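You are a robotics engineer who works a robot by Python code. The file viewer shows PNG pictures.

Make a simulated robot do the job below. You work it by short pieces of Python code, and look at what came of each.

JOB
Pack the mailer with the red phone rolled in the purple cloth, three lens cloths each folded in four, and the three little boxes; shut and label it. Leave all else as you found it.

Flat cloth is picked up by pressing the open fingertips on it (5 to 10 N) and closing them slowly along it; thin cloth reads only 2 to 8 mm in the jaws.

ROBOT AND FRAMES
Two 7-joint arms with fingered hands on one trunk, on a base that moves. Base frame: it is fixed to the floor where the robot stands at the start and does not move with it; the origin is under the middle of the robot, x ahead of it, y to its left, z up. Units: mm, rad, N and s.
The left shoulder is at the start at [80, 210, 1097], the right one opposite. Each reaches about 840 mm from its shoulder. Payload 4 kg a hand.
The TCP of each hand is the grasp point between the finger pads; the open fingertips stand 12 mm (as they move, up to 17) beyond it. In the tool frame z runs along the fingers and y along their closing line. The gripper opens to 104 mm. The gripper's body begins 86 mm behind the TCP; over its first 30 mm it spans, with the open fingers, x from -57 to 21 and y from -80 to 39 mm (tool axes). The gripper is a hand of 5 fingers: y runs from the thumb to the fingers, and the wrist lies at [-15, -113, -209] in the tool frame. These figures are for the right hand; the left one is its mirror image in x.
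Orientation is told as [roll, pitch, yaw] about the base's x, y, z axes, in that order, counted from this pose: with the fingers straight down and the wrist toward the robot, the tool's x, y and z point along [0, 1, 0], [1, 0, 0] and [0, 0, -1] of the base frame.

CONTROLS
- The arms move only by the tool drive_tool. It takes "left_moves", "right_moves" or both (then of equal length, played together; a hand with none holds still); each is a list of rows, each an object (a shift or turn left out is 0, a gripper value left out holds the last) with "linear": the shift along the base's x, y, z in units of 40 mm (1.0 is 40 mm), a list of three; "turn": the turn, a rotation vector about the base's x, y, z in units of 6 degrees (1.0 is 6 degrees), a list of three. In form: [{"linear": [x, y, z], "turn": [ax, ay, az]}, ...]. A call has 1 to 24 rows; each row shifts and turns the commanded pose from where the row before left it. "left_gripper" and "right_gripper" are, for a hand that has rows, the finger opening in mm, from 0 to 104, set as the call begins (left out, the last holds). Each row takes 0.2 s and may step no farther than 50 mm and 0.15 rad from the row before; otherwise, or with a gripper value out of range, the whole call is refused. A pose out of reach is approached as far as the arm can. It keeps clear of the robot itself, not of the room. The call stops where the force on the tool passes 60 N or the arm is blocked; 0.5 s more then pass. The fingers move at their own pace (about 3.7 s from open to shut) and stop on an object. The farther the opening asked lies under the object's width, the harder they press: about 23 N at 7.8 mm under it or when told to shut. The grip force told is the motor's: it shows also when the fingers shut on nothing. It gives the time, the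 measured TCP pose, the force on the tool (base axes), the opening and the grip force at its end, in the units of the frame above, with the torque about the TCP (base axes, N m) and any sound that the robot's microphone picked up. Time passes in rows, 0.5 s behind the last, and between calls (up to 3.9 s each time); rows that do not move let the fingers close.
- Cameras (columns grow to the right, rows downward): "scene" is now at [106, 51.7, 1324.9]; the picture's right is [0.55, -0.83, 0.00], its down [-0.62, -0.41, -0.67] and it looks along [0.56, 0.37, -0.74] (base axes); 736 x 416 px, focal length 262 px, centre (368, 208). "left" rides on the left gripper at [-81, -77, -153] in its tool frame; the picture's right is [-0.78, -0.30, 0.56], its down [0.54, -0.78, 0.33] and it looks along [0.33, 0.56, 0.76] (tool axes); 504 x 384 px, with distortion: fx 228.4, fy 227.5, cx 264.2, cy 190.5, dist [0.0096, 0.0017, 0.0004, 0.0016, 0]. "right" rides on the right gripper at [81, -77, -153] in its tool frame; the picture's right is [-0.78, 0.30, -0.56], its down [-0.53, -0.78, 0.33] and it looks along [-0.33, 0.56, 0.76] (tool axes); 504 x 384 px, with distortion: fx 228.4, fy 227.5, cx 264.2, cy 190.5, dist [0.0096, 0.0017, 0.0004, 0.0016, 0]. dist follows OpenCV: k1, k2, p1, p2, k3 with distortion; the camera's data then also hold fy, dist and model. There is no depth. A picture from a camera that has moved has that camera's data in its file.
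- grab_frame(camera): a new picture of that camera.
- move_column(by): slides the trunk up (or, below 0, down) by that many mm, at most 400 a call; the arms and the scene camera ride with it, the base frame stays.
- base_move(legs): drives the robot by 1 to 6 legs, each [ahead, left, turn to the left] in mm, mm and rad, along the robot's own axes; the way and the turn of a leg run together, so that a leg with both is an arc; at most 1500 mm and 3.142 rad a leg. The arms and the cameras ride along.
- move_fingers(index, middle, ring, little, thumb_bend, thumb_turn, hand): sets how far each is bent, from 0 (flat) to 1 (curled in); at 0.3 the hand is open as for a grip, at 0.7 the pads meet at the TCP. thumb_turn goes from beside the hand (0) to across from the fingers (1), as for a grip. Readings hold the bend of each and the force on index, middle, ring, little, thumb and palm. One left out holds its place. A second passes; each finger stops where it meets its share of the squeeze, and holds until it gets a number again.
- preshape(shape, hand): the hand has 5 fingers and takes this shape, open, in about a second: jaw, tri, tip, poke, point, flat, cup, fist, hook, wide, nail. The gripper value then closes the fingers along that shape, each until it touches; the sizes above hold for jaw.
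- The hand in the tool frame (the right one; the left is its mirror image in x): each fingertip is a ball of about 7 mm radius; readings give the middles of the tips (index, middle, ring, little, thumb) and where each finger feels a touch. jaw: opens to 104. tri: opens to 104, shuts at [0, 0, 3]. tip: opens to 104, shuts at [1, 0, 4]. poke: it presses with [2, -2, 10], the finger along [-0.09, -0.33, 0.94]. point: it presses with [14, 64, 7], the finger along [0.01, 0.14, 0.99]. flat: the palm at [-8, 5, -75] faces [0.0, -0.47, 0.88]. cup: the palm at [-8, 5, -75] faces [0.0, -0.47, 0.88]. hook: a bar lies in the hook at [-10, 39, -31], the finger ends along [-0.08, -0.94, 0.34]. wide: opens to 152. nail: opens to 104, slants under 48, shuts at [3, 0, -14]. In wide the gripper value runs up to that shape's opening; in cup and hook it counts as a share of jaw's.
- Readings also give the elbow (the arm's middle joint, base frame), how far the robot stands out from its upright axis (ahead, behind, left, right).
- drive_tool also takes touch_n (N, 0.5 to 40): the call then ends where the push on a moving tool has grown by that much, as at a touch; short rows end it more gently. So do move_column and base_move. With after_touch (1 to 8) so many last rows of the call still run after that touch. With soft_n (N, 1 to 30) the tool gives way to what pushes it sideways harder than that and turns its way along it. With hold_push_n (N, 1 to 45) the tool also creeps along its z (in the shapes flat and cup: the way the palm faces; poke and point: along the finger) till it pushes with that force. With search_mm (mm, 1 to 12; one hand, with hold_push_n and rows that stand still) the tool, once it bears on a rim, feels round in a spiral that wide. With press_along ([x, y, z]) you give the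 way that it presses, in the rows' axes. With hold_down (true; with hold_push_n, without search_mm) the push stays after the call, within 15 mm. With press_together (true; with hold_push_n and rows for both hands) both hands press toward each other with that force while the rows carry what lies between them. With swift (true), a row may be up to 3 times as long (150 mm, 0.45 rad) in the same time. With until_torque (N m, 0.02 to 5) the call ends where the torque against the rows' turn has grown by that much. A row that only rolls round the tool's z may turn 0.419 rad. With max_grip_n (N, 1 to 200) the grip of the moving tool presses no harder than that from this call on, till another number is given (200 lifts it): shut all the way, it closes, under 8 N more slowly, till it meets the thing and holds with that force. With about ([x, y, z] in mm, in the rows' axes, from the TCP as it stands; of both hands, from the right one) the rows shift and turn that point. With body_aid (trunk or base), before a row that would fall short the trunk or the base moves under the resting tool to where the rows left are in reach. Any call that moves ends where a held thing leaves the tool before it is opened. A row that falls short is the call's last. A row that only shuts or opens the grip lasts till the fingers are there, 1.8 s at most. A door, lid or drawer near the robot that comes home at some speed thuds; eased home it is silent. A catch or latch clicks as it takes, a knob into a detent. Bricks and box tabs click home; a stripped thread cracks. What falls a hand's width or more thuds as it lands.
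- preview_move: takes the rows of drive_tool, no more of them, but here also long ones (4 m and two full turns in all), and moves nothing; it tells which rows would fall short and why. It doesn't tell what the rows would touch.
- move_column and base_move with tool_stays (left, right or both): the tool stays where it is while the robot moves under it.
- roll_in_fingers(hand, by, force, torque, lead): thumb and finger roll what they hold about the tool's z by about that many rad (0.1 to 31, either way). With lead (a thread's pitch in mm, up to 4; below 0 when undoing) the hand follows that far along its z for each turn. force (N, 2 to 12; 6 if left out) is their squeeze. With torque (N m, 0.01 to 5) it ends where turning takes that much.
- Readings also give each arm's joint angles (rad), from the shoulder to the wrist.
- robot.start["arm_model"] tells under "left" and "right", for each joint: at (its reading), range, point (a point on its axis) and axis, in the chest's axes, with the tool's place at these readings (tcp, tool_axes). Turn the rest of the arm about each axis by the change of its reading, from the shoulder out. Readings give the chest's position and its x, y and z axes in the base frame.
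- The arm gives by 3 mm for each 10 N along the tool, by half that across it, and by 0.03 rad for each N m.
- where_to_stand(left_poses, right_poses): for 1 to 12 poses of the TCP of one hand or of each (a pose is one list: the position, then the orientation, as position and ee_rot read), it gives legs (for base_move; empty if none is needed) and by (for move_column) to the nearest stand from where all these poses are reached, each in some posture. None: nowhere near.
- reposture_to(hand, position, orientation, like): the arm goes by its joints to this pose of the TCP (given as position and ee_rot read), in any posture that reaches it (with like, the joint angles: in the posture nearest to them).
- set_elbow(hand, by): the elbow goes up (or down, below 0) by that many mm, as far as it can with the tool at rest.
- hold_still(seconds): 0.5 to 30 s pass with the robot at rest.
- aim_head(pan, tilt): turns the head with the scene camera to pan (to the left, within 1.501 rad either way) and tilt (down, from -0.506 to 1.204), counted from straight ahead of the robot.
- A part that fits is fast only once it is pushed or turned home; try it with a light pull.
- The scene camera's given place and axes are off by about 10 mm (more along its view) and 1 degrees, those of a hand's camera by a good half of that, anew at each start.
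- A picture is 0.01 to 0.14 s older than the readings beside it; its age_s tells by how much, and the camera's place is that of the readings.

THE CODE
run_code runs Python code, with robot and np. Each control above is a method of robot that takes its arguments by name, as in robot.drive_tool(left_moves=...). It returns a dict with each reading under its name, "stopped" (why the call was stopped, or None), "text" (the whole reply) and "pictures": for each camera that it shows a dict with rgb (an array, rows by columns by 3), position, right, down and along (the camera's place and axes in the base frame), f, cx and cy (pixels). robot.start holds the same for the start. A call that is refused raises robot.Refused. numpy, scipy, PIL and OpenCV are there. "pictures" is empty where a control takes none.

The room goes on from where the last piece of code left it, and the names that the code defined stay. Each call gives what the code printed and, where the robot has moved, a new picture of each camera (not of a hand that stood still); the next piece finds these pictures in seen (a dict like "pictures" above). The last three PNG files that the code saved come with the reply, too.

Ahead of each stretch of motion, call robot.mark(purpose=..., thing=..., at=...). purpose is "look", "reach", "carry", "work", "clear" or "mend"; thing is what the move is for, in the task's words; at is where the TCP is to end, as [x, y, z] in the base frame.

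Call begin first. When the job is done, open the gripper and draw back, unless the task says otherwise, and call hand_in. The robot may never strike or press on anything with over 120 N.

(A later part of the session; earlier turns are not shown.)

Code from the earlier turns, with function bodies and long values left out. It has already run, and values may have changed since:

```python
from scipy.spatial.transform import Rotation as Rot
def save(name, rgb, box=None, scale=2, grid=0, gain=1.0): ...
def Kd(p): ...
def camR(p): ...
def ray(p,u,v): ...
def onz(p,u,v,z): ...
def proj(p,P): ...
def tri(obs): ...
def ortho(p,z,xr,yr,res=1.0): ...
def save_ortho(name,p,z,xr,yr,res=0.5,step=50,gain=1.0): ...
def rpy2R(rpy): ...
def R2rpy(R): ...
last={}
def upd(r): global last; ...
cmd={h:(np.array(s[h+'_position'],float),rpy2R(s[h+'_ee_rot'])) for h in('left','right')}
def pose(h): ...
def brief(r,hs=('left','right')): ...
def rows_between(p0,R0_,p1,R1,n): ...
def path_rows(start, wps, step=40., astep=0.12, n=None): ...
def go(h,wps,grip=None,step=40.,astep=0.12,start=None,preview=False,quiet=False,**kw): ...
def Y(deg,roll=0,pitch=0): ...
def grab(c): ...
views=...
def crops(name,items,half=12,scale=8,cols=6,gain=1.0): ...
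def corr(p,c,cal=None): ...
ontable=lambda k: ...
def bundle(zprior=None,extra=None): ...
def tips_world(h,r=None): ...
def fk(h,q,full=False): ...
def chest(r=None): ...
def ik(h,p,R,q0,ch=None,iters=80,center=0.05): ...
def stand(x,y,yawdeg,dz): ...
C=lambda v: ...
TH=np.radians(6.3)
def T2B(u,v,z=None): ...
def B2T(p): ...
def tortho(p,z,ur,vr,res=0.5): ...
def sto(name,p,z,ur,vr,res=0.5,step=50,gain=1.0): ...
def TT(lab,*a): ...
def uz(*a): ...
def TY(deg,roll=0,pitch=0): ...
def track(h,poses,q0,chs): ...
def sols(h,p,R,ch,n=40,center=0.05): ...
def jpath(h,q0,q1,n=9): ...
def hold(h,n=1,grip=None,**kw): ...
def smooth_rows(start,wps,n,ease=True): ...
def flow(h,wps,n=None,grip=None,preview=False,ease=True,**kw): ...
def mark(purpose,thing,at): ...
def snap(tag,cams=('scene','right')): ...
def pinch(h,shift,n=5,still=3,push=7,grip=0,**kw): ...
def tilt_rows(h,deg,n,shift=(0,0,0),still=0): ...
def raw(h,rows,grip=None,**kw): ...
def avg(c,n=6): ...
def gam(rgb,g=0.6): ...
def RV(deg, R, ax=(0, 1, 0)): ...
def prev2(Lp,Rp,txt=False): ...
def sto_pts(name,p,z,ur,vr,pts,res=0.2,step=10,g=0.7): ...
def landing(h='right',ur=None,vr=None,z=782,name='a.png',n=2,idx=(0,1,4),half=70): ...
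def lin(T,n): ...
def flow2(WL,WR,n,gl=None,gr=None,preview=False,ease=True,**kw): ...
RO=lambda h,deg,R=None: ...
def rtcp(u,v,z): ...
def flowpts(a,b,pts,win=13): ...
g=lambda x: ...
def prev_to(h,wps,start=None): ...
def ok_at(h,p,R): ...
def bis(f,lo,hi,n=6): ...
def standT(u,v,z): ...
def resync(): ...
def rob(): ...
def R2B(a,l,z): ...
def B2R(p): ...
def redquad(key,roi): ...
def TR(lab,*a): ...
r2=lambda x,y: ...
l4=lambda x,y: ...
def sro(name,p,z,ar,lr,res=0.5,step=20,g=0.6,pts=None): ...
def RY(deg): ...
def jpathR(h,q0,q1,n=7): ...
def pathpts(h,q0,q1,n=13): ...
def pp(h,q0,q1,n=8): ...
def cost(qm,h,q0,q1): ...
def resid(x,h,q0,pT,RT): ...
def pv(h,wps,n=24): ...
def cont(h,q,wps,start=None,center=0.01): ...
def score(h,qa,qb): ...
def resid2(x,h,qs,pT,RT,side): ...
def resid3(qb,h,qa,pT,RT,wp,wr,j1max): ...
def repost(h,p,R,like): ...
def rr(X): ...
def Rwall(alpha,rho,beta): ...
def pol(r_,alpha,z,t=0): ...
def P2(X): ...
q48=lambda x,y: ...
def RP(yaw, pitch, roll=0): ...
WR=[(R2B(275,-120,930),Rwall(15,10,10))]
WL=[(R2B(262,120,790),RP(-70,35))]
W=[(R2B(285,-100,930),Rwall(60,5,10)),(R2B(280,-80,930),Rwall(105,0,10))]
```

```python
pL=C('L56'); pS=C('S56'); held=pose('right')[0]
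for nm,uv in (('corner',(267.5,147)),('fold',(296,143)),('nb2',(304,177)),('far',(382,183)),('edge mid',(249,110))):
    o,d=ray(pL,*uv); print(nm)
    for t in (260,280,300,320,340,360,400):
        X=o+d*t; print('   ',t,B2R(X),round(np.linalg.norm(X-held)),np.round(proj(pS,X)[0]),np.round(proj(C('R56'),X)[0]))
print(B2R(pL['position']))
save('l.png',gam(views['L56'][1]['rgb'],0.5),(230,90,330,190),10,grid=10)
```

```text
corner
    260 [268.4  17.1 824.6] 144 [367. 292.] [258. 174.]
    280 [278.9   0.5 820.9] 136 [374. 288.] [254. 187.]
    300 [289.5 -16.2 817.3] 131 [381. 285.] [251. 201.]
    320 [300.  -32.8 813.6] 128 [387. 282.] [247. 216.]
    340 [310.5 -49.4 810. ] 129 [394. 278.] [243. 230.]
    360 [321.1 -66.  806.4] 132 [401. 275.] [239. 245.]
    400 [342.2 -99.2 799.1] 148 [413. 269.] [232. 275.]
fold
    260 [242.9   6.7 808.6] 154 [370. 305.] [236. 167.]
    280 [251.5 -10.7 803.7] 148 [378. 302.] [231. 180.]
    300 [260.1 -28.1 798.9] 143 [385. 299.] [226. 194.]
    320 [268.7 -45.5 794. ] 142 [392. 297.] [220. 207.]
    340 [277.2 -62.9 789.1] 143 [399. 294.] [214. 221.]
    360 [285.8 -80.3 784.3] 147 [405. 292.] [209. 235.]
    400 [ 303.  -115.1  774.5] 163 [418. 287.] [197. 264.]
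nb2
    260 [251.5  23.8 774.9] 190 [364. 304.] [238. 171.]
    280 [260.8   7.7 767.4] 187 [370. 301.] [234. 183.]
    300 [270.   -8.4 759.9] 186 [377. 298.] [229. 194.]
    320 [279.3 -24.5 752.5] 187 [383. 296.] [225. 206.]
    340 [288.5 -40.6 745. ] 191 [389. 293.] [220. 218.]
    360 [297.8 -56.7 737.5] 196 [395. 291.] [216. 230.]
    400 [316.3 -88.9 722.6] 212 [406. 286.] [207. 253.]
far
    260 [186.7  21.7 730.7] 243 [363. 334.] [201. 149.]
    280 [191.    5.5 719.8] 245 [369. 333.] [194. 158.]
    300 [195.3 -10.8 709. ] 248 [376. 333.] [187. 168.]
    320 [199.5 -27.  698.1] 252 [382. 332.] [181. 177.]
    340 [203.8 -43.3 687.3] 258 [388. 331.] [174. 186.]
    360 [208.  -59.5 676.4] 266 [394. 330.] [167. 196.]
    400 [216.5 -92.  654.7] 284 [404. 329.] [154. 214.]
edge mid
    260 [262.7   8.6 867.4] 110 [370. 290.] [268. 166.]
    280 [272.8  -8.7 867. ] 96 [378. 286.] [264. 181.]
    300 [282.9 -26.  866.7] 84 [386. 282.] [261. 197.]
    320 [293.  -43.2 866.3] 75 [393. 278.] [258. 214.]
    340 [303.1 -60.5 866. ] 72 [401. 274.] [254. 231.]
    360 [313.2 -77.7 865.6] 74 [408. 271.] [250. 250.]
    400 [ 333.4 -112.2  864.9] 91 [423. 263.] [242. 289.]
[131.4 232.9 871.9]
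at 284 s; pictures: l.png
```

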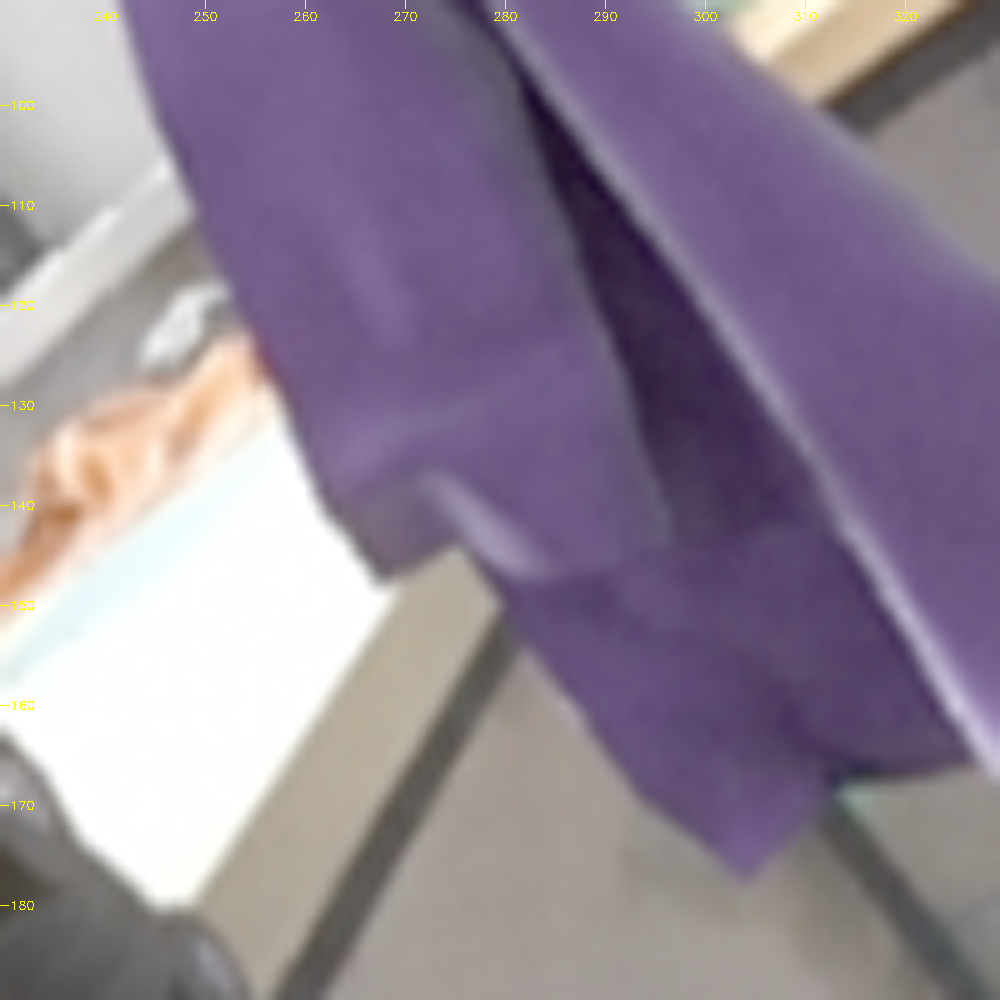

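```python
def ROr(h,deg,yaw=0): 
    R=RY(yaw); return Rot.from_rotvec(R[:,1]*np.radians(deg if h=='right' else -deg)).as_matrix()@R
print(ROr('left',55)[:,2])
WR=[(R2B(285,-85,940),Rwall(148,0,5))]
WL=[(R2B(275,45,840),ROr('left',50,-10))]
if flow2(WL,WR,14,preview=True):
    mark('reach','purple cloth',WL[-1][0])
    flow2(WL,WR,14,gl=36)
    robot.hold_still(seconds=1.5)
    views['L57']=('left',avg('left',6)); views['R57']=('right',avg('right',6)); views['S57']=('scene',avg('scene',6))
    save('s.png',gam(views['S57'][1]['rgb'],0.55),(340,230,480,350),7,grid=10)
    save('l.png',gam(views['L57'][1]['rgb'],0.55),(170,20,470,300),3.5,grid=20)
    save('r.png',gam(views['R57'][1]['rgb'],0.55),(130,160,330,340),5,grid=10)
```

```text
[ 0.1 -0.8 -0.6]
max step 7 mm 0.098 rad: every row is in reach
t 287.4 stopped: None
left pos [340.3, 294.0, 839.9] rot [-0.873, -0.005, -0.071] F [0.4, -0.1, 0.5] T [-0.18, 0.04, -0.13] open 37.2 grip 0.1 ff [0.0, 0.0, 0.1, 0.0, 0.0, 0.1] elb [83.0, 689.0, 1101.0]
right pos [364.2, 165.2, 941.6] rot [-0.003, 0.087, 2.69] F [0.1, -0.8, 0.2] T [-0.05, 0.01, 0.02] open 0.0 grip 6.6 ff [0.0, 0.0, 0.0, 0.0, 0.0, 0.0] elb [349.9, -128.0, 1062.0]
  > left joints allow a turn about the tool's z of: [0.0, 0.0]
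  > right joints allow a turn about the tool's z of: [2.793, -2.618]
   left T: [370.5 254.9 839.9] q [-1.524, -0.967, 0.445, 1.908, 1.92, 0.054, -0.365]
   right T: [380.1 124.2 941.6] q [0.714, 0.871, -1.452, 1.894, 1.492, -1.805, -1.396]
at 289 s; pictures: scene, right, left, s.png, l.png, r.png
```

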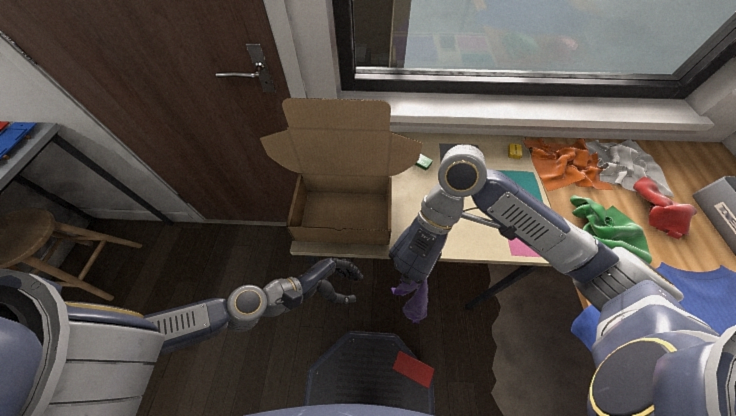

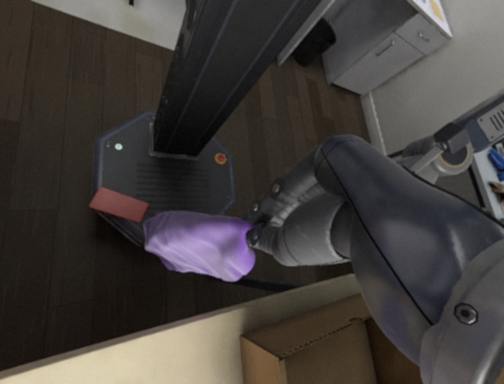

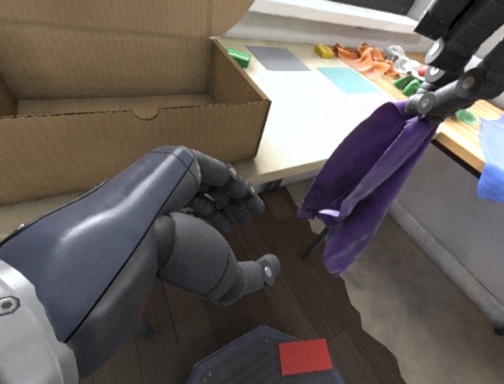

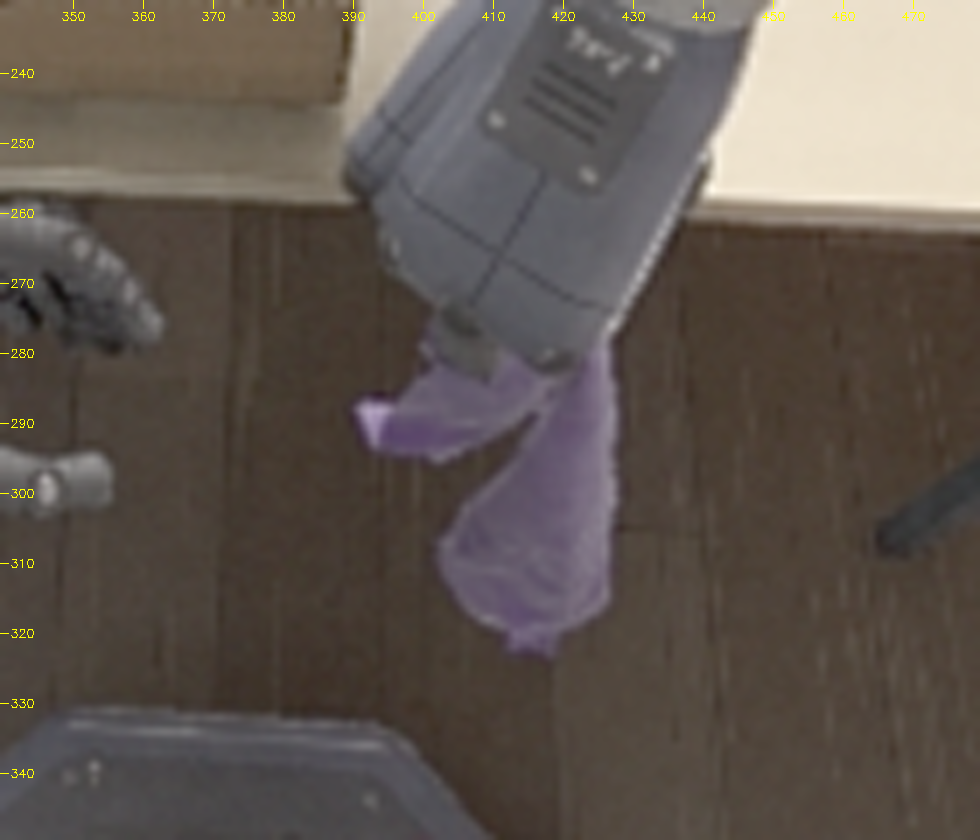

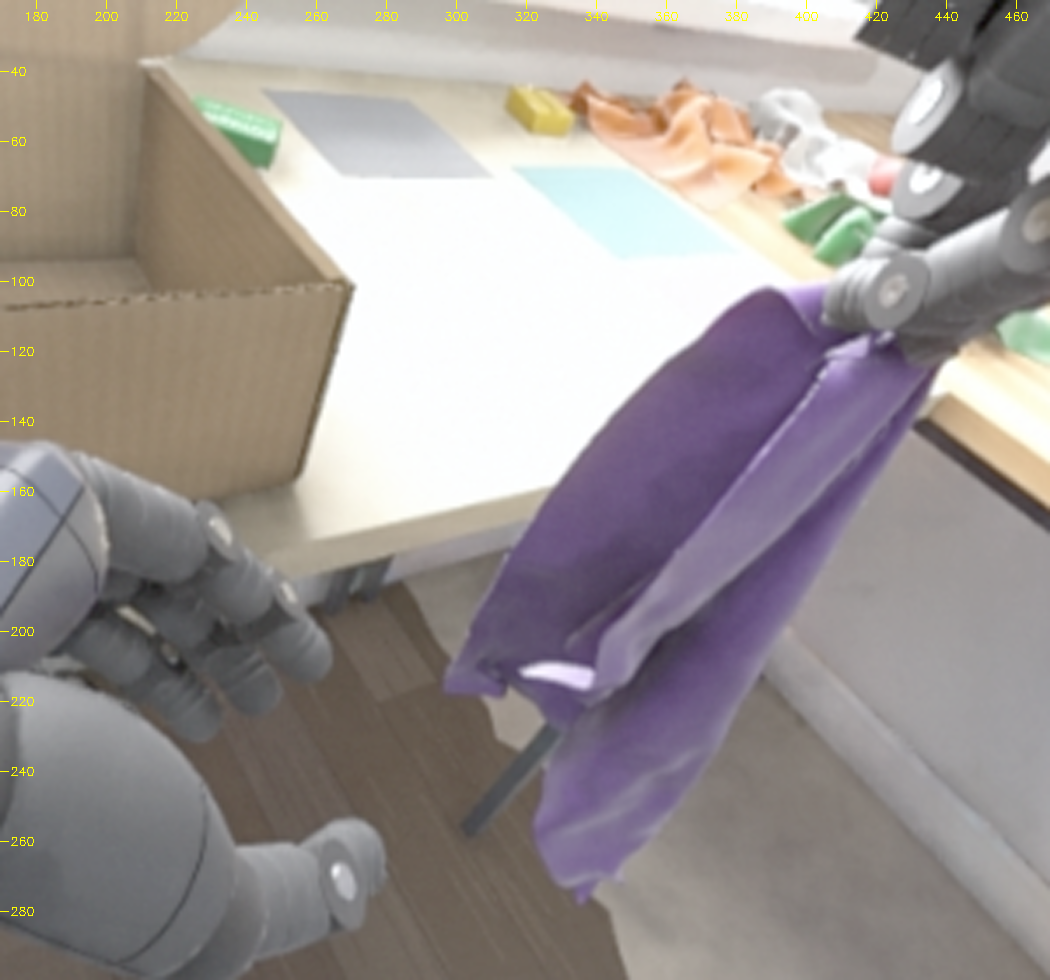

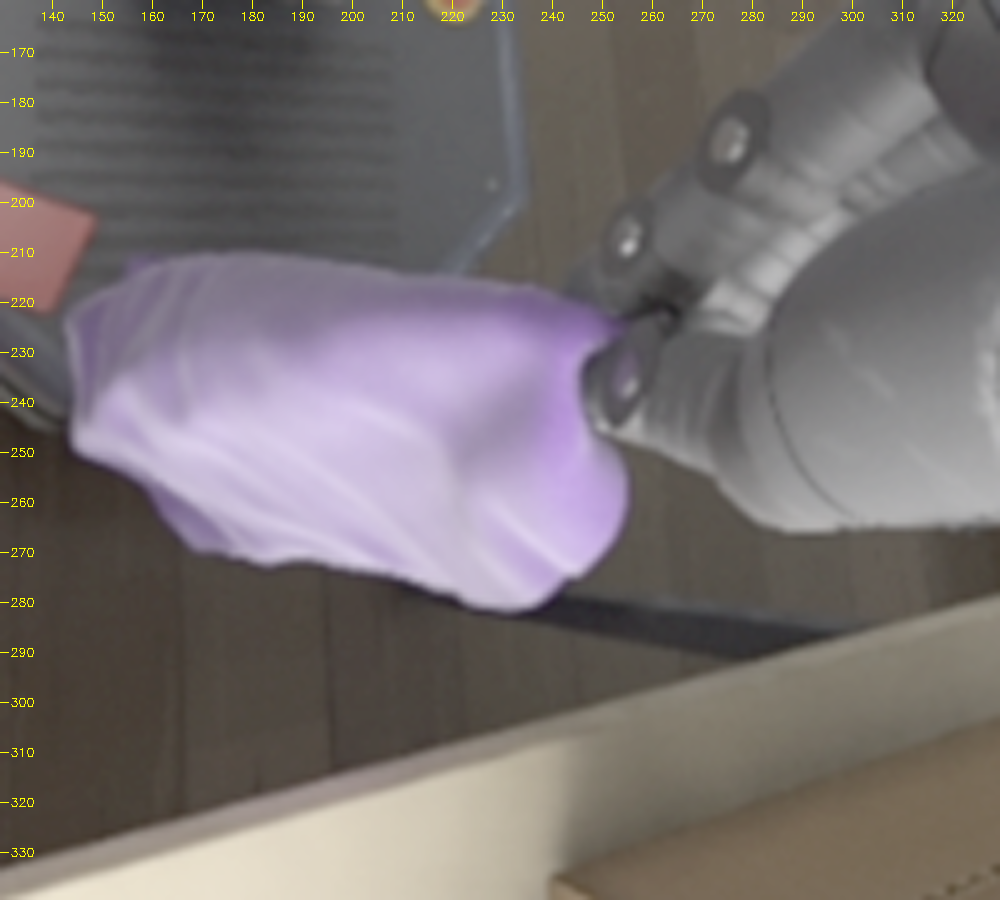

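```python
TR('tip',('L57',319,211.5),('S57',395,287))
TR('tip alt',('L57',319,211.5),('S57',390.5,287.5))
TR('bend',('L57',339,216),('S57',393,293))
TR('edge',('L57',361,179),('S57',398,286))
TR('fold',('L57',350,213),('S57',402,295.5))
print(B2R(tips_world('left')))
o,d=ray(C('L57'),298,216)
for t in (250,300,330,360): print(B2R(o+d*t),round(np.linalg.norm(o+d*t-pose('right')[0])))
save('l.png',gam(views['L57'][1]['rgb'],0.55),(290,160,390,240),10,grid=10)
```

```text
tip [291.3 -52.6 800.8] [0.3, 0.3]
tip alt [285.6 -40.5 814.7] [0.3, 0.3]
bend [268.4 -45.7 829.4] [1.0, 1.0]
edge [275.9 -53.2 872.9] [1.4, 1.4]
fold [267.3 -67.5 822.9] [0.8, 0.8]
[[297.4  35.3 841.9]
 [299.2  45.2 828.9]
 [302.9  58.8 818.7]
 [307.6  77.2 814.5]
 [248.6  48.5 838.1]]
[290.8 -17.4 809.4] 148
[307.1 -45.3 771.2] 176
[316.9 -62.  748.3] 197
[326.6 -78.7 725.4] 220
at 289 s; pictures: l.png
```

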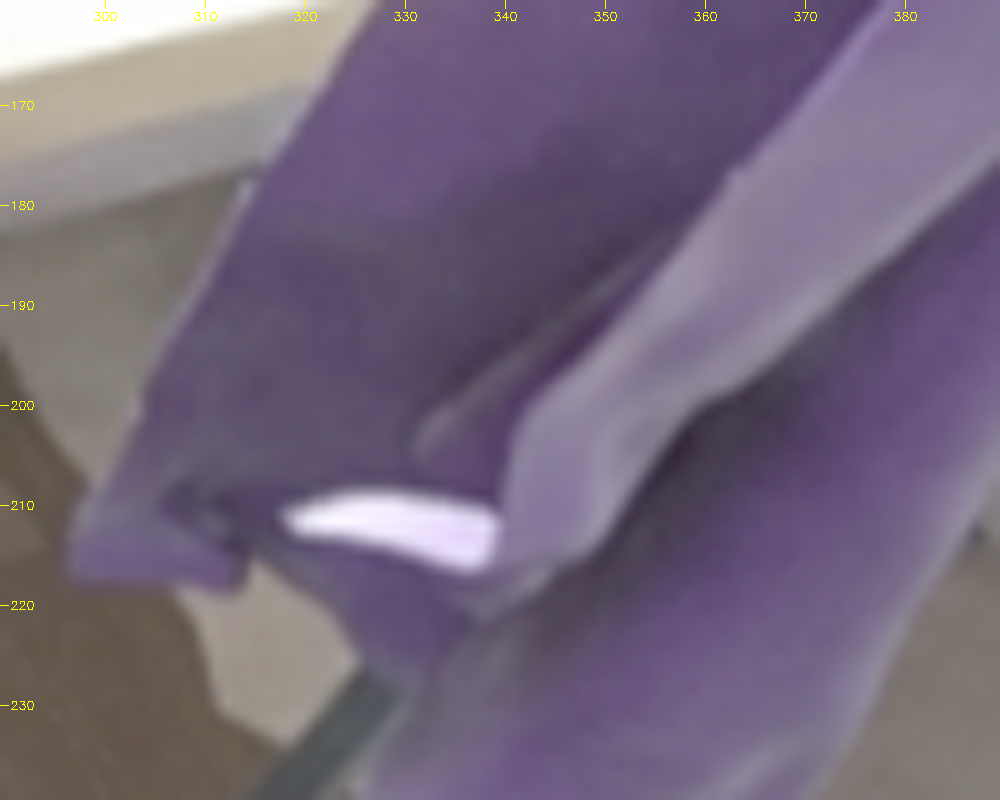

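```python
RLf=ROr('left',50,-5)
W=[(R2B(273,-15,838),RLf),(R2B(272,-56,835),RLf)]
if flow('left',W,n=7,preview=True):
    flow('left',W,n=7)
    print(B2R(tips_world('left')))
    views['L58']=('left',avg('left',6)); views['S58']=('scene',avg('scene',6))
    save('s.png',gam(views['S58'][1]['rgb'],0.55),(340,230,480,350),7,grid=10)
    save('l.png',gam(views['L58'][1]['rgb'],0.55),(170,120,400,340),4.5,grid=20)
```

```text
7 rows, max step 18 mm 0.026 rad: every row is in reach
t 290.9 stopped: None
left pos [347.5, 192.5, 835.0] rot [-0.876, 0.002, 0.012] F [-0.8, 0.5, 0.6] T [-0.01, 0.05, -0.12] open 37.2 grip 0.0 ff [0.1, 0.1, 0.0, 0.0, 0.0, 0.1] elb [128.0, 635.0, 1031.0]
  > left joints allow a turn about the tool's z of: [0.349, -0.349]
   T: [366.5 153.2 835. ] q [-1.702, -0.658, 0.401, 1.873, 2.449, 0.438, -0.918]
[[294.9 -64.4 836.9]
 [295.8 -54.5 823.8]
 [298.4 -40.6 813.5]
 [301.5 -21.9 809.3]
 [245.2 -55.3 833.4]]
at 291 s; pictures: scene, left, s.png, l.png
```

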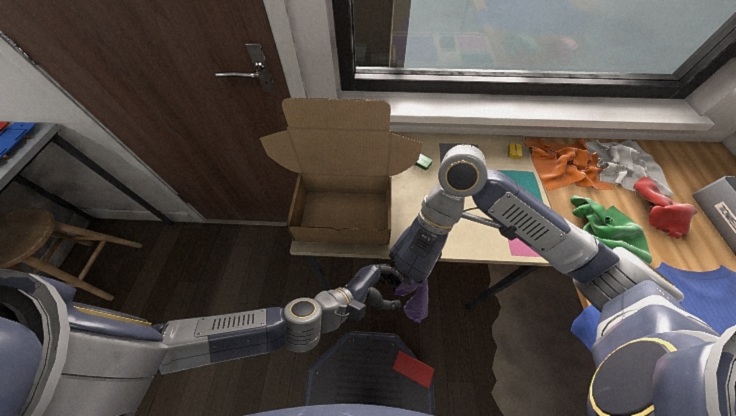

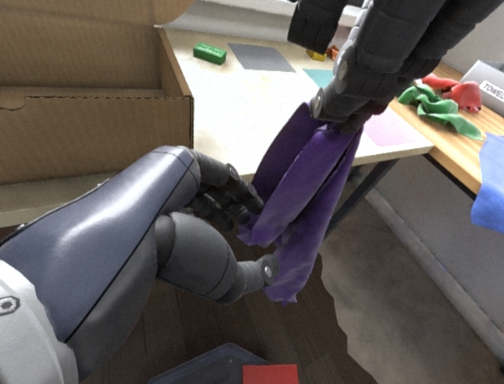

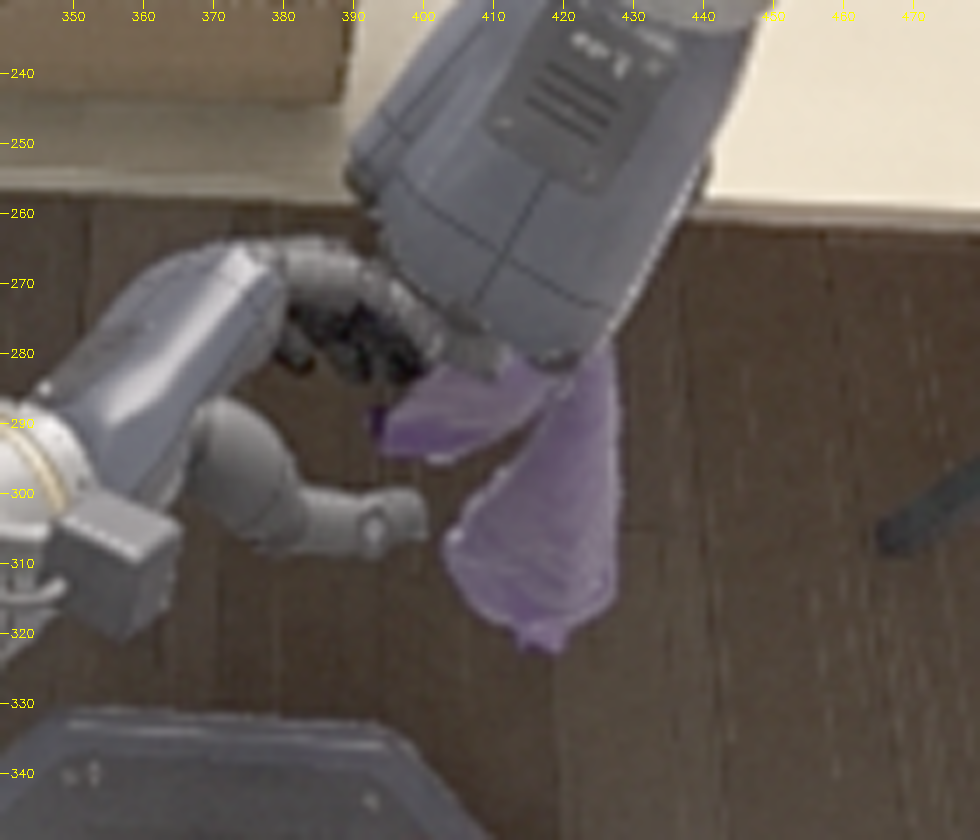

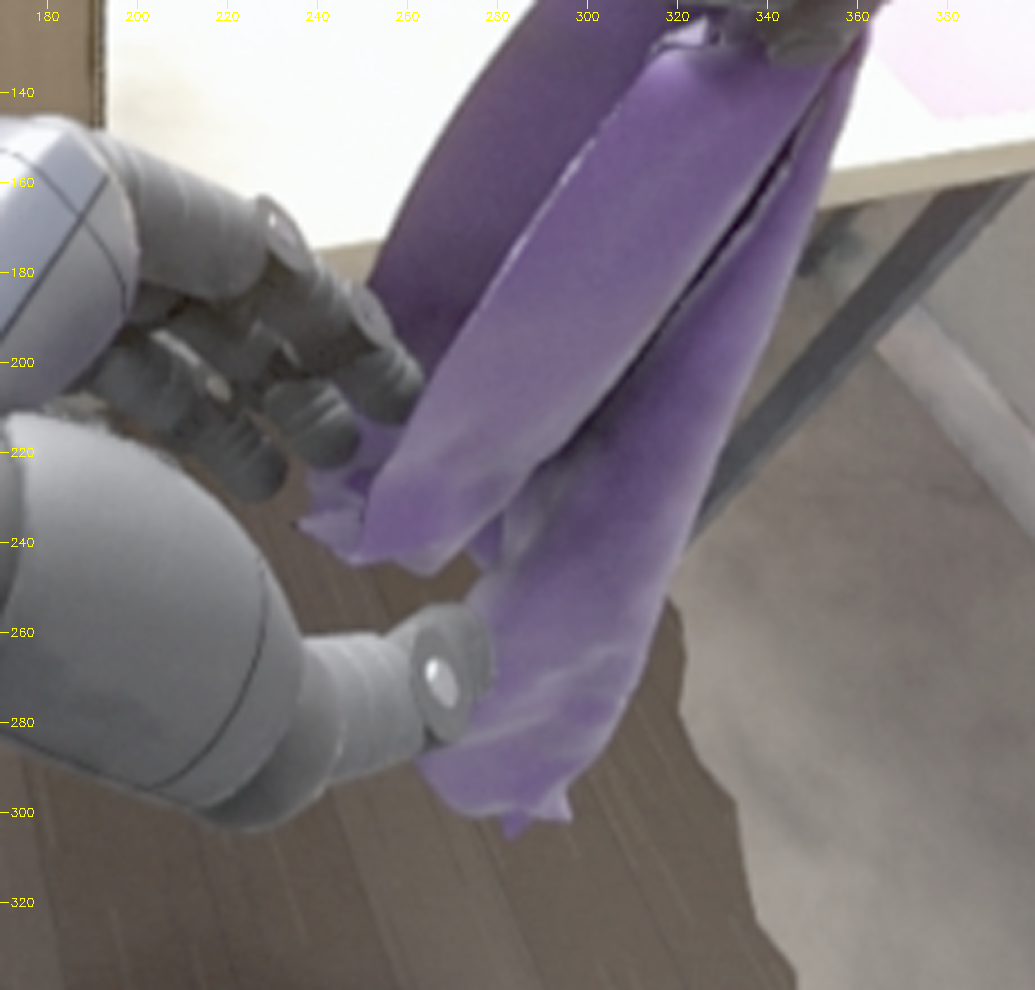

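```python
A=TR('tip',('L57',319,211.5),('L58',236,236))
Bn=TR('bend',('L57',339,216),('L58',249,244))
F=TR('fold',('L57',348,215),('L58',266,246.5))
TR('edge kink',('L57',342,200),('L58',254,225))
p,R=pose('left'); print(B2R(p+R@[0,0,3.5]), proj(C('L58'),p+R@[0,0,3.5]))
```

```text
tip [286.2 -43.8 810.6] [0.7, 0.7]
bend [267.2 -45.4 829.5] [0.1, 0.1]
fold [264.5 -60.5 824.9] [1.7, 1.7]
edge kink [277.4 -51.4 840.6] [0.5, 0.5]
[270.3 -58.4 832.8] [[262.8 234.7]]
at 291 s; pictures: none, as the robot has not moved
```

```python
flow('left',[(R2B(273,-60,844),RLf)],n=3)
hold('left',6,grip=0,max_grip_n=7)
views['L59']=('left',avg('left',4))
save('a.png',gam(views['L59'][1]['rgb'],0.55),(170,120,400,340),3)
WL=[(R2B(272,-25,858),ROr('left',45,-8)),(R2B(275,10,900),ROr('left',30,-15)),(R2B(278,25,930),ROr('left',15,-22))]
WR=[(R2B(285,-95,935),Rwall(115,3,5)),(R2B(283,-105,932),Rwall(70,8,5)),(R2B(280,-110,930),ROr('right',15,25))]
flow2(WL,WR,20,preview=True)
```

```text
t 291.8 stopped: None
left pos [349.4, 188.7, 843.6] rot [-0.874, 0.002, 0.012] F [-0.6, 0.1, 0.2] T [-0.03, 0.03, -0.02] open 37.2 grip 0.1 ff [0.0, 0.1, 0.0, 0.0, 0.0, 0.0] elb [124.0, 631.0, 1028.0]
  > left joints allow a turn about the tool's z of: [3.316, -0.349]
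   T: [368.  149.2 843.6] q [-1.681, -0.644, 0.407, 1.899, 2.525, 0.452, -1.014]
t 295.4 stopped: None
left pos [349.1, 188.4, 843.8] rot [-0.876, 0.002, 0.012] F [-0.4, 0.1, 0.3] T [-0.03, 0.05, -0.04] open 0.0 grip 7.1 ff [0.0, 0.1, 0.0, 0.0, 0.0, 0.0] elb [124.0, 631.0, 1028.0]
  > left joints allow a turn about the tool's z of: [3.316, -0.349]
max step 14 mm 0.117 rad: left hand would fall short: row 8, 9, 10, 11, 13, 15, 17, 19 (row 8: joint 1, 5 at its end (1 is at the shoulder); short by 6.0 mm and 0.035 rad; another posture of the arm reaches the last pose; with body_aid the robot looks for a place from which the rows are in reach)
left fingertips at the last pose, as now bent (base frame): [[346.0, 266.0, 928.0], [349.0, 283.0, 922.0], [353.0, 299.0, 923.0], [360.0, 316.0, 930.0], [338.0, 275.0, 926.0]]
right fingertips at the last pose, as now bent (base frame): [[359.0, 149.0, 930.0], [364.0, 132.0, 926.0], [379.0, 102.0, 988.0], [385.0, 90.0, 990.0], [355.0, 136.0, 928.0]]
at 295 s; pictures: scene, left, a.png
```

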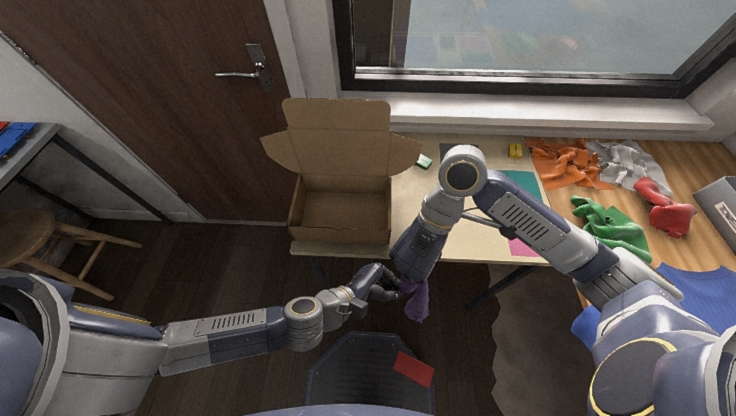

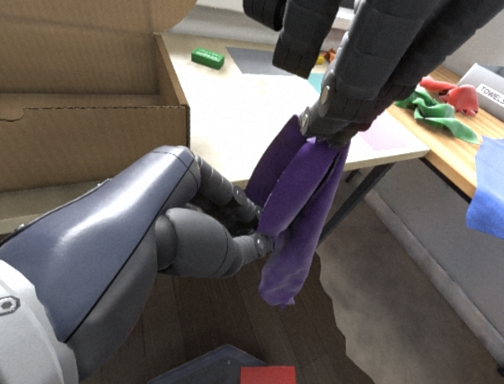

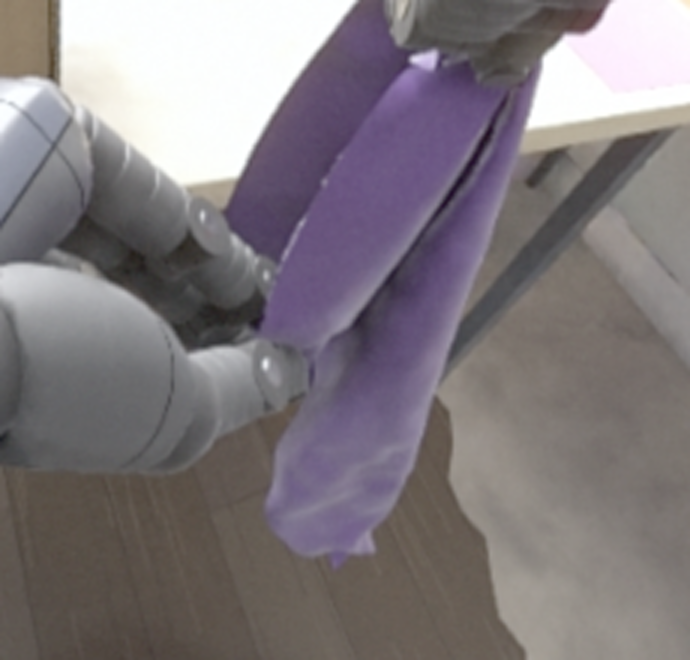

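```python
WL=[(R2B(280,-50,850),RLf),(R2B(295,-20,865),RLf),(R2B(305,10,905),ROr('left',45,-10))]
WR=[(R2B(288,-85,936),Rwall(90,5,3)),(R2B(297,-88,930),Rwall(35,18,0)),(R2B(305,-92,905),ROr('right',32,12))]
if flow2(WL,WR,22,preview=True):
    mark('work','purple cloth',WL[-1][0])
    flow2(WL,WR,22)
    robot.hold_still(seconds=0.8)
    views['L60']=('left',avg('left',4)); views['R60']=('right',avg('right',4)); views['S60']=('scene',avg('scene',6))
    save('s.png',gam(views['S60'][1]['rgb'],0.55),(320,220,480,350),6,grid=10)
    save('l.png',gam(views['L60'][1]['rgb'],0.55),(170,60,504,384),3,grid=20)
    save('r.png',gam(views['R60'][1]['rgb'],0.55),(30,100,350,384),3,grid=20)
```

```text
max step 8 mm 0.120 rad: left hand would fall short: row 21 (row 21: joint 1, 5 at its end (1 is at the shoulder); short by 5.0 mm and 0.017 rad; another posture of the arm reaches the last pose; with body_aid the robot looks for a place from which the rows are in reach)
left fingertips at the last pose, as now bent (base frame): [[377.0, 254.0, 907.0], [375.0, 266.0, 894.0], [375.0, 281.0, 886.0], [379.0, 301.0, 883.0], [366.0, 260.0, 902.0]]
right fingertips at the last pose, as now bent (base frame): [[384.0, 170.0, 908.0], [384.0, 154.0, 900.0], [398.0, 105.0, 949.0], [401.0, 93.0, 947.0], [377.0, 159.0, 903.0]]
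at 295 s; pictures: scene
```

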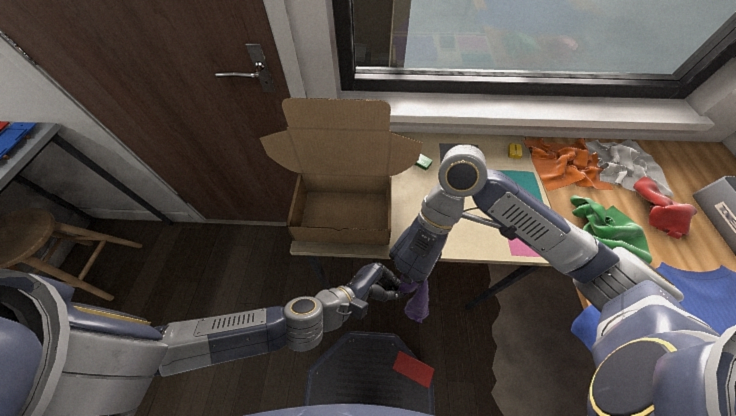

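```python
cands={
 'a':[(R2B(275,20,840),ROr('left',50,-10)),(R2B(275,60,850),ROr('left',40,-35)),(R2B(300,30,880),ROr('left',15,-25)),(R2B(310,0,900),RY(-5))],
 'b':[(R2B(275,-30,850),ROr('left',55,-30)),(R2B(290,-10,880),ROr('left',30,-40)),(R2B(310,0,900),RY(-5))],
 'c':[(R2B(320,-40,860),ROr('left',50,-5)),(R2B(340,-20,890),ROr('left',25,-5)),(R2B(340,-10,900),RY(-5))],
 'd':[(R2B(290,-30,870),RP(-45,30)),(R2B(310,0,900),RY(-5))],
 'e':[(R2B(290,-30,870),ROr('left',30,15)),(R2B(310,0,900),RY(-5))],
 'f':[(R2B(275,45,840),ROr('left',50,-10)),(R2B(265,90,820),RP(-55,30)),(R2B(300,30,880),RY(-20))],
 'g':[(R2B(285,-30,860),ROr('left',65,-15)),(R2B(300,-10,885),RP(-50,35)),(R2B(310,0,900),RY(-10))],
}
for k,w in cands.items(): print(k,pv('left',w,22))
```

```text
a every row is in reach
b left hand would fall short: row 5, 6, 7, 8, 9, 10, 11 (row 5: joint 1, 5 at its end (1 is at the shoulder); short by 4.0 mm and 0.07 rad; another posture of the arm reach
c left hand would fall short: row 6, 7, 8, 9, 10, 13, 15, 17 (row 6: joint 1, 5 at its end (1 is at the shoulder); short by 7.0 mm and 0.052 rad; another posture of the arm
d every row is in reach
e every row is in reach
f every row is in reach
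g every row is in reach
at 295 s; pictures: scene
```

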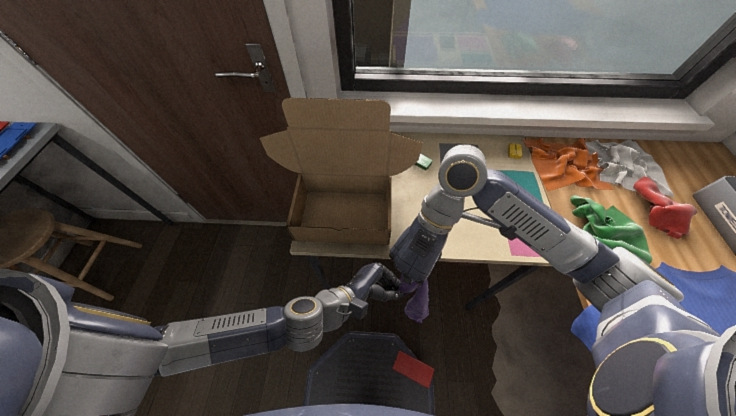

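```python
def hand_sph(h,op=0):
    g=op/2+7
    S=[(6,g,4,7.5),(-11,g,4,7.5),(-28,g,0,7.5),(-43,g,-12,7.5),(0,-g,3,8.5),(0,-g-12,-22,11)]
    for x in (9,-9,-26,-43): S+=[(x,max(28,g+14),-22,10),(x,max(48,g+5),-52,13)]
    S+=[(4,25,-82,20),(-16,25,-82,20),(-37,25,-82,20),(2,-5,-105,22),(-35,-5,-105,22),(0,-30,-125,23),(-33,-30,-125,23),(3,-38,-68,23),(-15,-52,-145,36),(-15,-78,-172,42),(-15,-113,-209,52),(81,-77,-153,29),(45,-77,-162,14)]
    S=np.array(S,float)
    if h=='left': S[:,0]*=-1
    return S
def sph_world(h,p,R,op=0):
    S=hand_sph(h,op); return p+S[:,:3]@R.T,S[:,3]
def hh(pl,pr,ol=0,or_=0):
    A,ra=sph_world('left',*pl,ol); Bb,rb=sph_world('right',*pr,or_)
    D=np.linalg.norm(A[:,None]-Bb[None],axis=2)-ra[:,None]-rb[None]; i,j=np.unravel_index(D.argmin(),D.shape); return round(D.min()),int(i),int(j)
BOX={'front':((511,515),(174,442),(780,872)),'back':((679,684),(174,442),(780,872)),'rightw':((511,683),(174,185),(780,872)),'leftw':((511,683),(432,442),(780,872)),
     'lid':((680,690),(186,428),(872,1125)),'dustR':((680,690),(107,190),(895,1030)),'dustL':((680,690),(425,511),(895,1030)),'table':((479,968),(-321,445),(750,780)),'sill':((942,1100),(-900,500),(845,885)),'wood':((0,968),(-1100,-312),(740,790))}
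Mt=Rot.from_euler('z',-TH).as_matrix()
def room(h,p,R,op=0,skip=()):
    A,r_=sph_world(h,p,R,op); A=A@Mt.T; out={}
    for k,b in BOX.items():
        if k in skip: continue
        b=np.array(b,float); d=np.linalg.norm(np.maximum(np.maximum(b[:,0]-A,A-b[:,1]),0),axis=1)-r_; out[k]=(round(d.min()),int(d.argmin()))
    return out
def chk(WL=None,WR=None,n=16,ol=0,or_=0,skip=(),thr=25):
    PL_=smooth_rows(cmd['left'],WL,n)[2] if WL else [cmd['left']]*(n+1); PR_=smooth_rows(cmd['right'],WR,n)[2] if WR else [cmd['right']]*(n+1)
    d=[hh(a,b,ol,or_) for a,b in zip(PL_,PR_)]; k=int(np.argmin([x[0] for x in d])); print('hand-hand min',d[k],'row',k,'| tcp dist',[round(np.linalg.norm(a[0]-b[0])) for a,b in zip(PL_,PR_)][::2])
    for h,Pq,op in (('left',PL_,ol),('right',PR_,or_)):
        rs=[room(h,*x,op,skip) for x in Pq]
        print('  ',h,{k:(min(r_[k] for r_ in rs),int(np.argmin([r_[k][0] for r_ in rs]))) for k in rs[0] if min(r_[k][0] for r_ in rs)<thr})
WL=[(R2B(277,-52,848),RLf)]
WR=[(R2B(288,-85,937),Rwall(90,8,3)),(R2B(292,-92,936),Rwall(40,25,0)),(R2B(296,-108,925),ROr('right',45,8))]
chk(WL,WR,20); flow2(WL,WR,20,preview=True)
```

```text
hand-hand min (29, 25, 13) row 0 | tcp dist [100, 99, 98, 97, 97, 97, 97, 98, 98, 97, 97]
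   left {}
   right {}
max step 5 mm 0.140 rad: every row is in reach
at 295 s; pictures: scene
```

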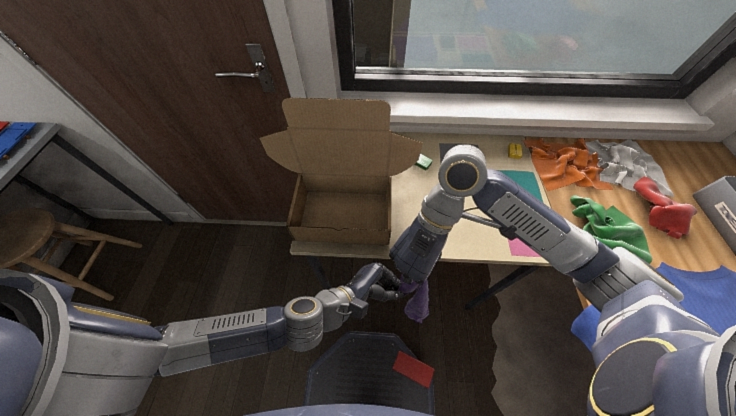

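```python
mark('work','purple cloth',WR[-1][0])
flow2(WL,WR,20)
for nm,WL in (('d',[(R2B(290,-35,868),RP(-40,25)),(R2B(305,-25,895),RY(-8))]),('g',[(R2B(285,-40,860),ROr('left',55,-15)),(R2B(297,-28,880),RP(-40,28)),(R2B(305,-22,895),RY(-8))]),('e',[(R2B(290,-35,870),ROr('left',28,8)),(R2B(305,-22,895),RY(-3))])):
    WR=[(R2B(300,-118,912),ROr('right',48,5)),(R2B(305,-124,895),ROr('right',50,0))]
    print(nm); chk(WL,WR,16); flow2(WL,WR,16,preview=True)
save('s.png',gam(avg('scene',4)['rgb'],0.55),(320,220,480,350),6,grid=10)
```

```text
t 300.0 stopped: None
left pos [352.7, 196.0, 847.4] rot [-0.874, 0.002, 0.012] F [-1.2, -1.2, 1.0] T [0.17, -0.13, 0.04] open 0.0 grip 6.9 ff [0.0, 0.0, 0.0, 0.1, 0.0, 0.1] elb [126.0, 638.0, 1034.0]
right pos [377.9, 142.3, 926.0] rot [0.78, 0.0, 0.244] F [-1.4, -1.6, 1.2] T [-0.34, 0.1, 0.05] open 0.0 grip 7.2 ff [0.0, 0.0, 0.0, 0.0, 0.0, 0.0] elb [110.0, -253.0, 1145.0]
  > left joints allow a turn about the tool's z of: [3.316, -0.349]
  > right joints allow a turn about the tool's z of: [0.0, 0.0]
   left T: [372.1 156.1 847.4] q [-1.691, -0.674, 0.429, 1.911, 2.55, 0.438, -1.016]
   right T: [391.2 100.  926. ] q [1.862, 1.138, -2.433, 2.19, 1.203, -0.333, 0.4]
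d
hand-hand min (38, 25, 25) row 16 | tcp dist [97, 97, 96, 95, 95, 95, 95, 97, 99]
   left {}
   right {}
max step 6 mm 0.118 rad: every row is in reach
g
hand-hand min (40, 25, 25) row 16 | tcp dist [97, 95, 94, 95, 95, 97, 98, 101, 102]
   left {}
   right {}
max step 11 mm 0.135 rad: every row is in reach
e
hand-hand min (33, 25, 25) row 16 | tcp dist [97, 95, 94, 93, 94, 95, 98, 100, 102]
   left {}
   right {}
max step 5 mm 0.066 rad: every row is in reach
at 300 s; pictures: scene, right, left, s.png
```

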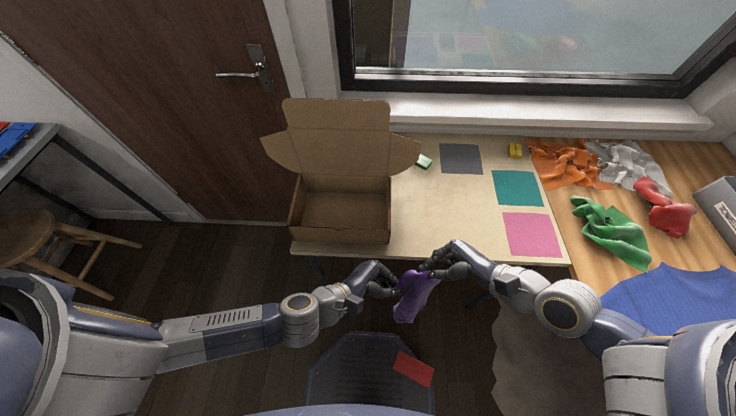

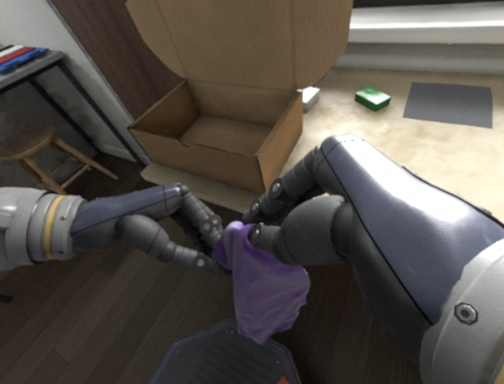

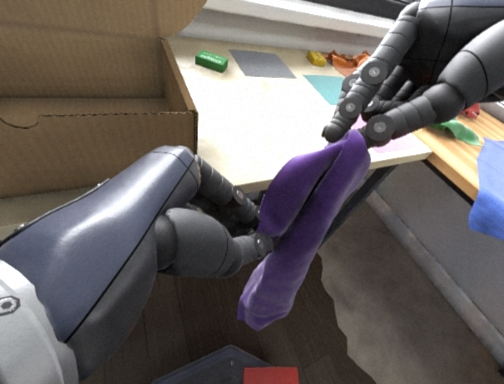

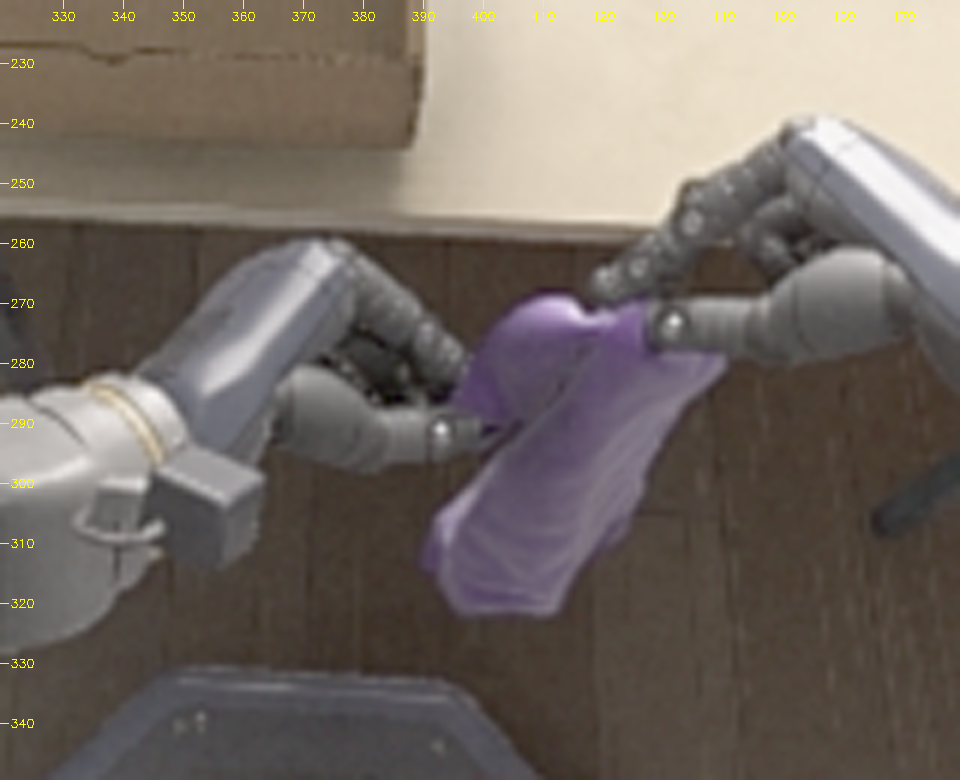

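```python
WL=[(R2B(290,-35,870),ROr('left',28,8)),(R2B(305,-20,895),RY(-3))]
WR=[(R2B(300,-118,912),ROr('right',46,5)),(R2B(305,-128,895),ROr('right',46,0))]
flow2(WL,WR,14)
robot.hold_still(seconds=0.8)
views['L60']=('left',avg('left',4)); views['R60']=('right',avg('right',4)); views['S60']=('scene',avg('scene',6))
save('s.png',gam(views['S60'][1]['rgb'],0.55),(340,220,500,350),6,grid=10)
save('l.png',gam(views['L60'][1]['rgb'],0.55),(170,100,504,384),3,grid=20)
save('r.png',gam(views['R60'][1]['rgb'],0.55),(80,140,380,384),3.3,grid=20)
```

```text
t 305.5 stopped: None
left pos [377.6, 230.9, 895.2] rot [0.0, 0.003, 0.049] F [-1.4, 0.3, -0.5] T [-0.03, -0.22, -0.04] open 0.0 grip 6.6 ff [0.1, 0.0, 0.1, 0.0, 0.1, 0.0] elb [118.0, 460.0, 957.0]
right pos [388.7, 123.4, 896.3] rot [0.798, 0.0, 0.103] F [-0.2, -1.3, 0.8] T [-0.14, 0.1, 0.19] open 0.0 grip 7.2 ff [0.0, 0.0, 0.0, 0.0, 0.1, 0.0] elb [112.0, -256.0, 1152.0]
  > left joints allow a turn about the tool's z of: [0.349, -4.712]
  > right joints allow a turn about the tool's z of: [0.0, 0.0]
   left T: [400.7 188.1 895.2] q [-1.484, -0.023, 0.398, 2.04, 2.608, 1.641, -2.251]
   right T: [399.9  80.  896.3] q [1.862, 1.159, -2.55, 2.11, 0.876, -0.133, 0.749]
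at 306 s; pictures: scene, right, left, s.png, l.png, r.png
```

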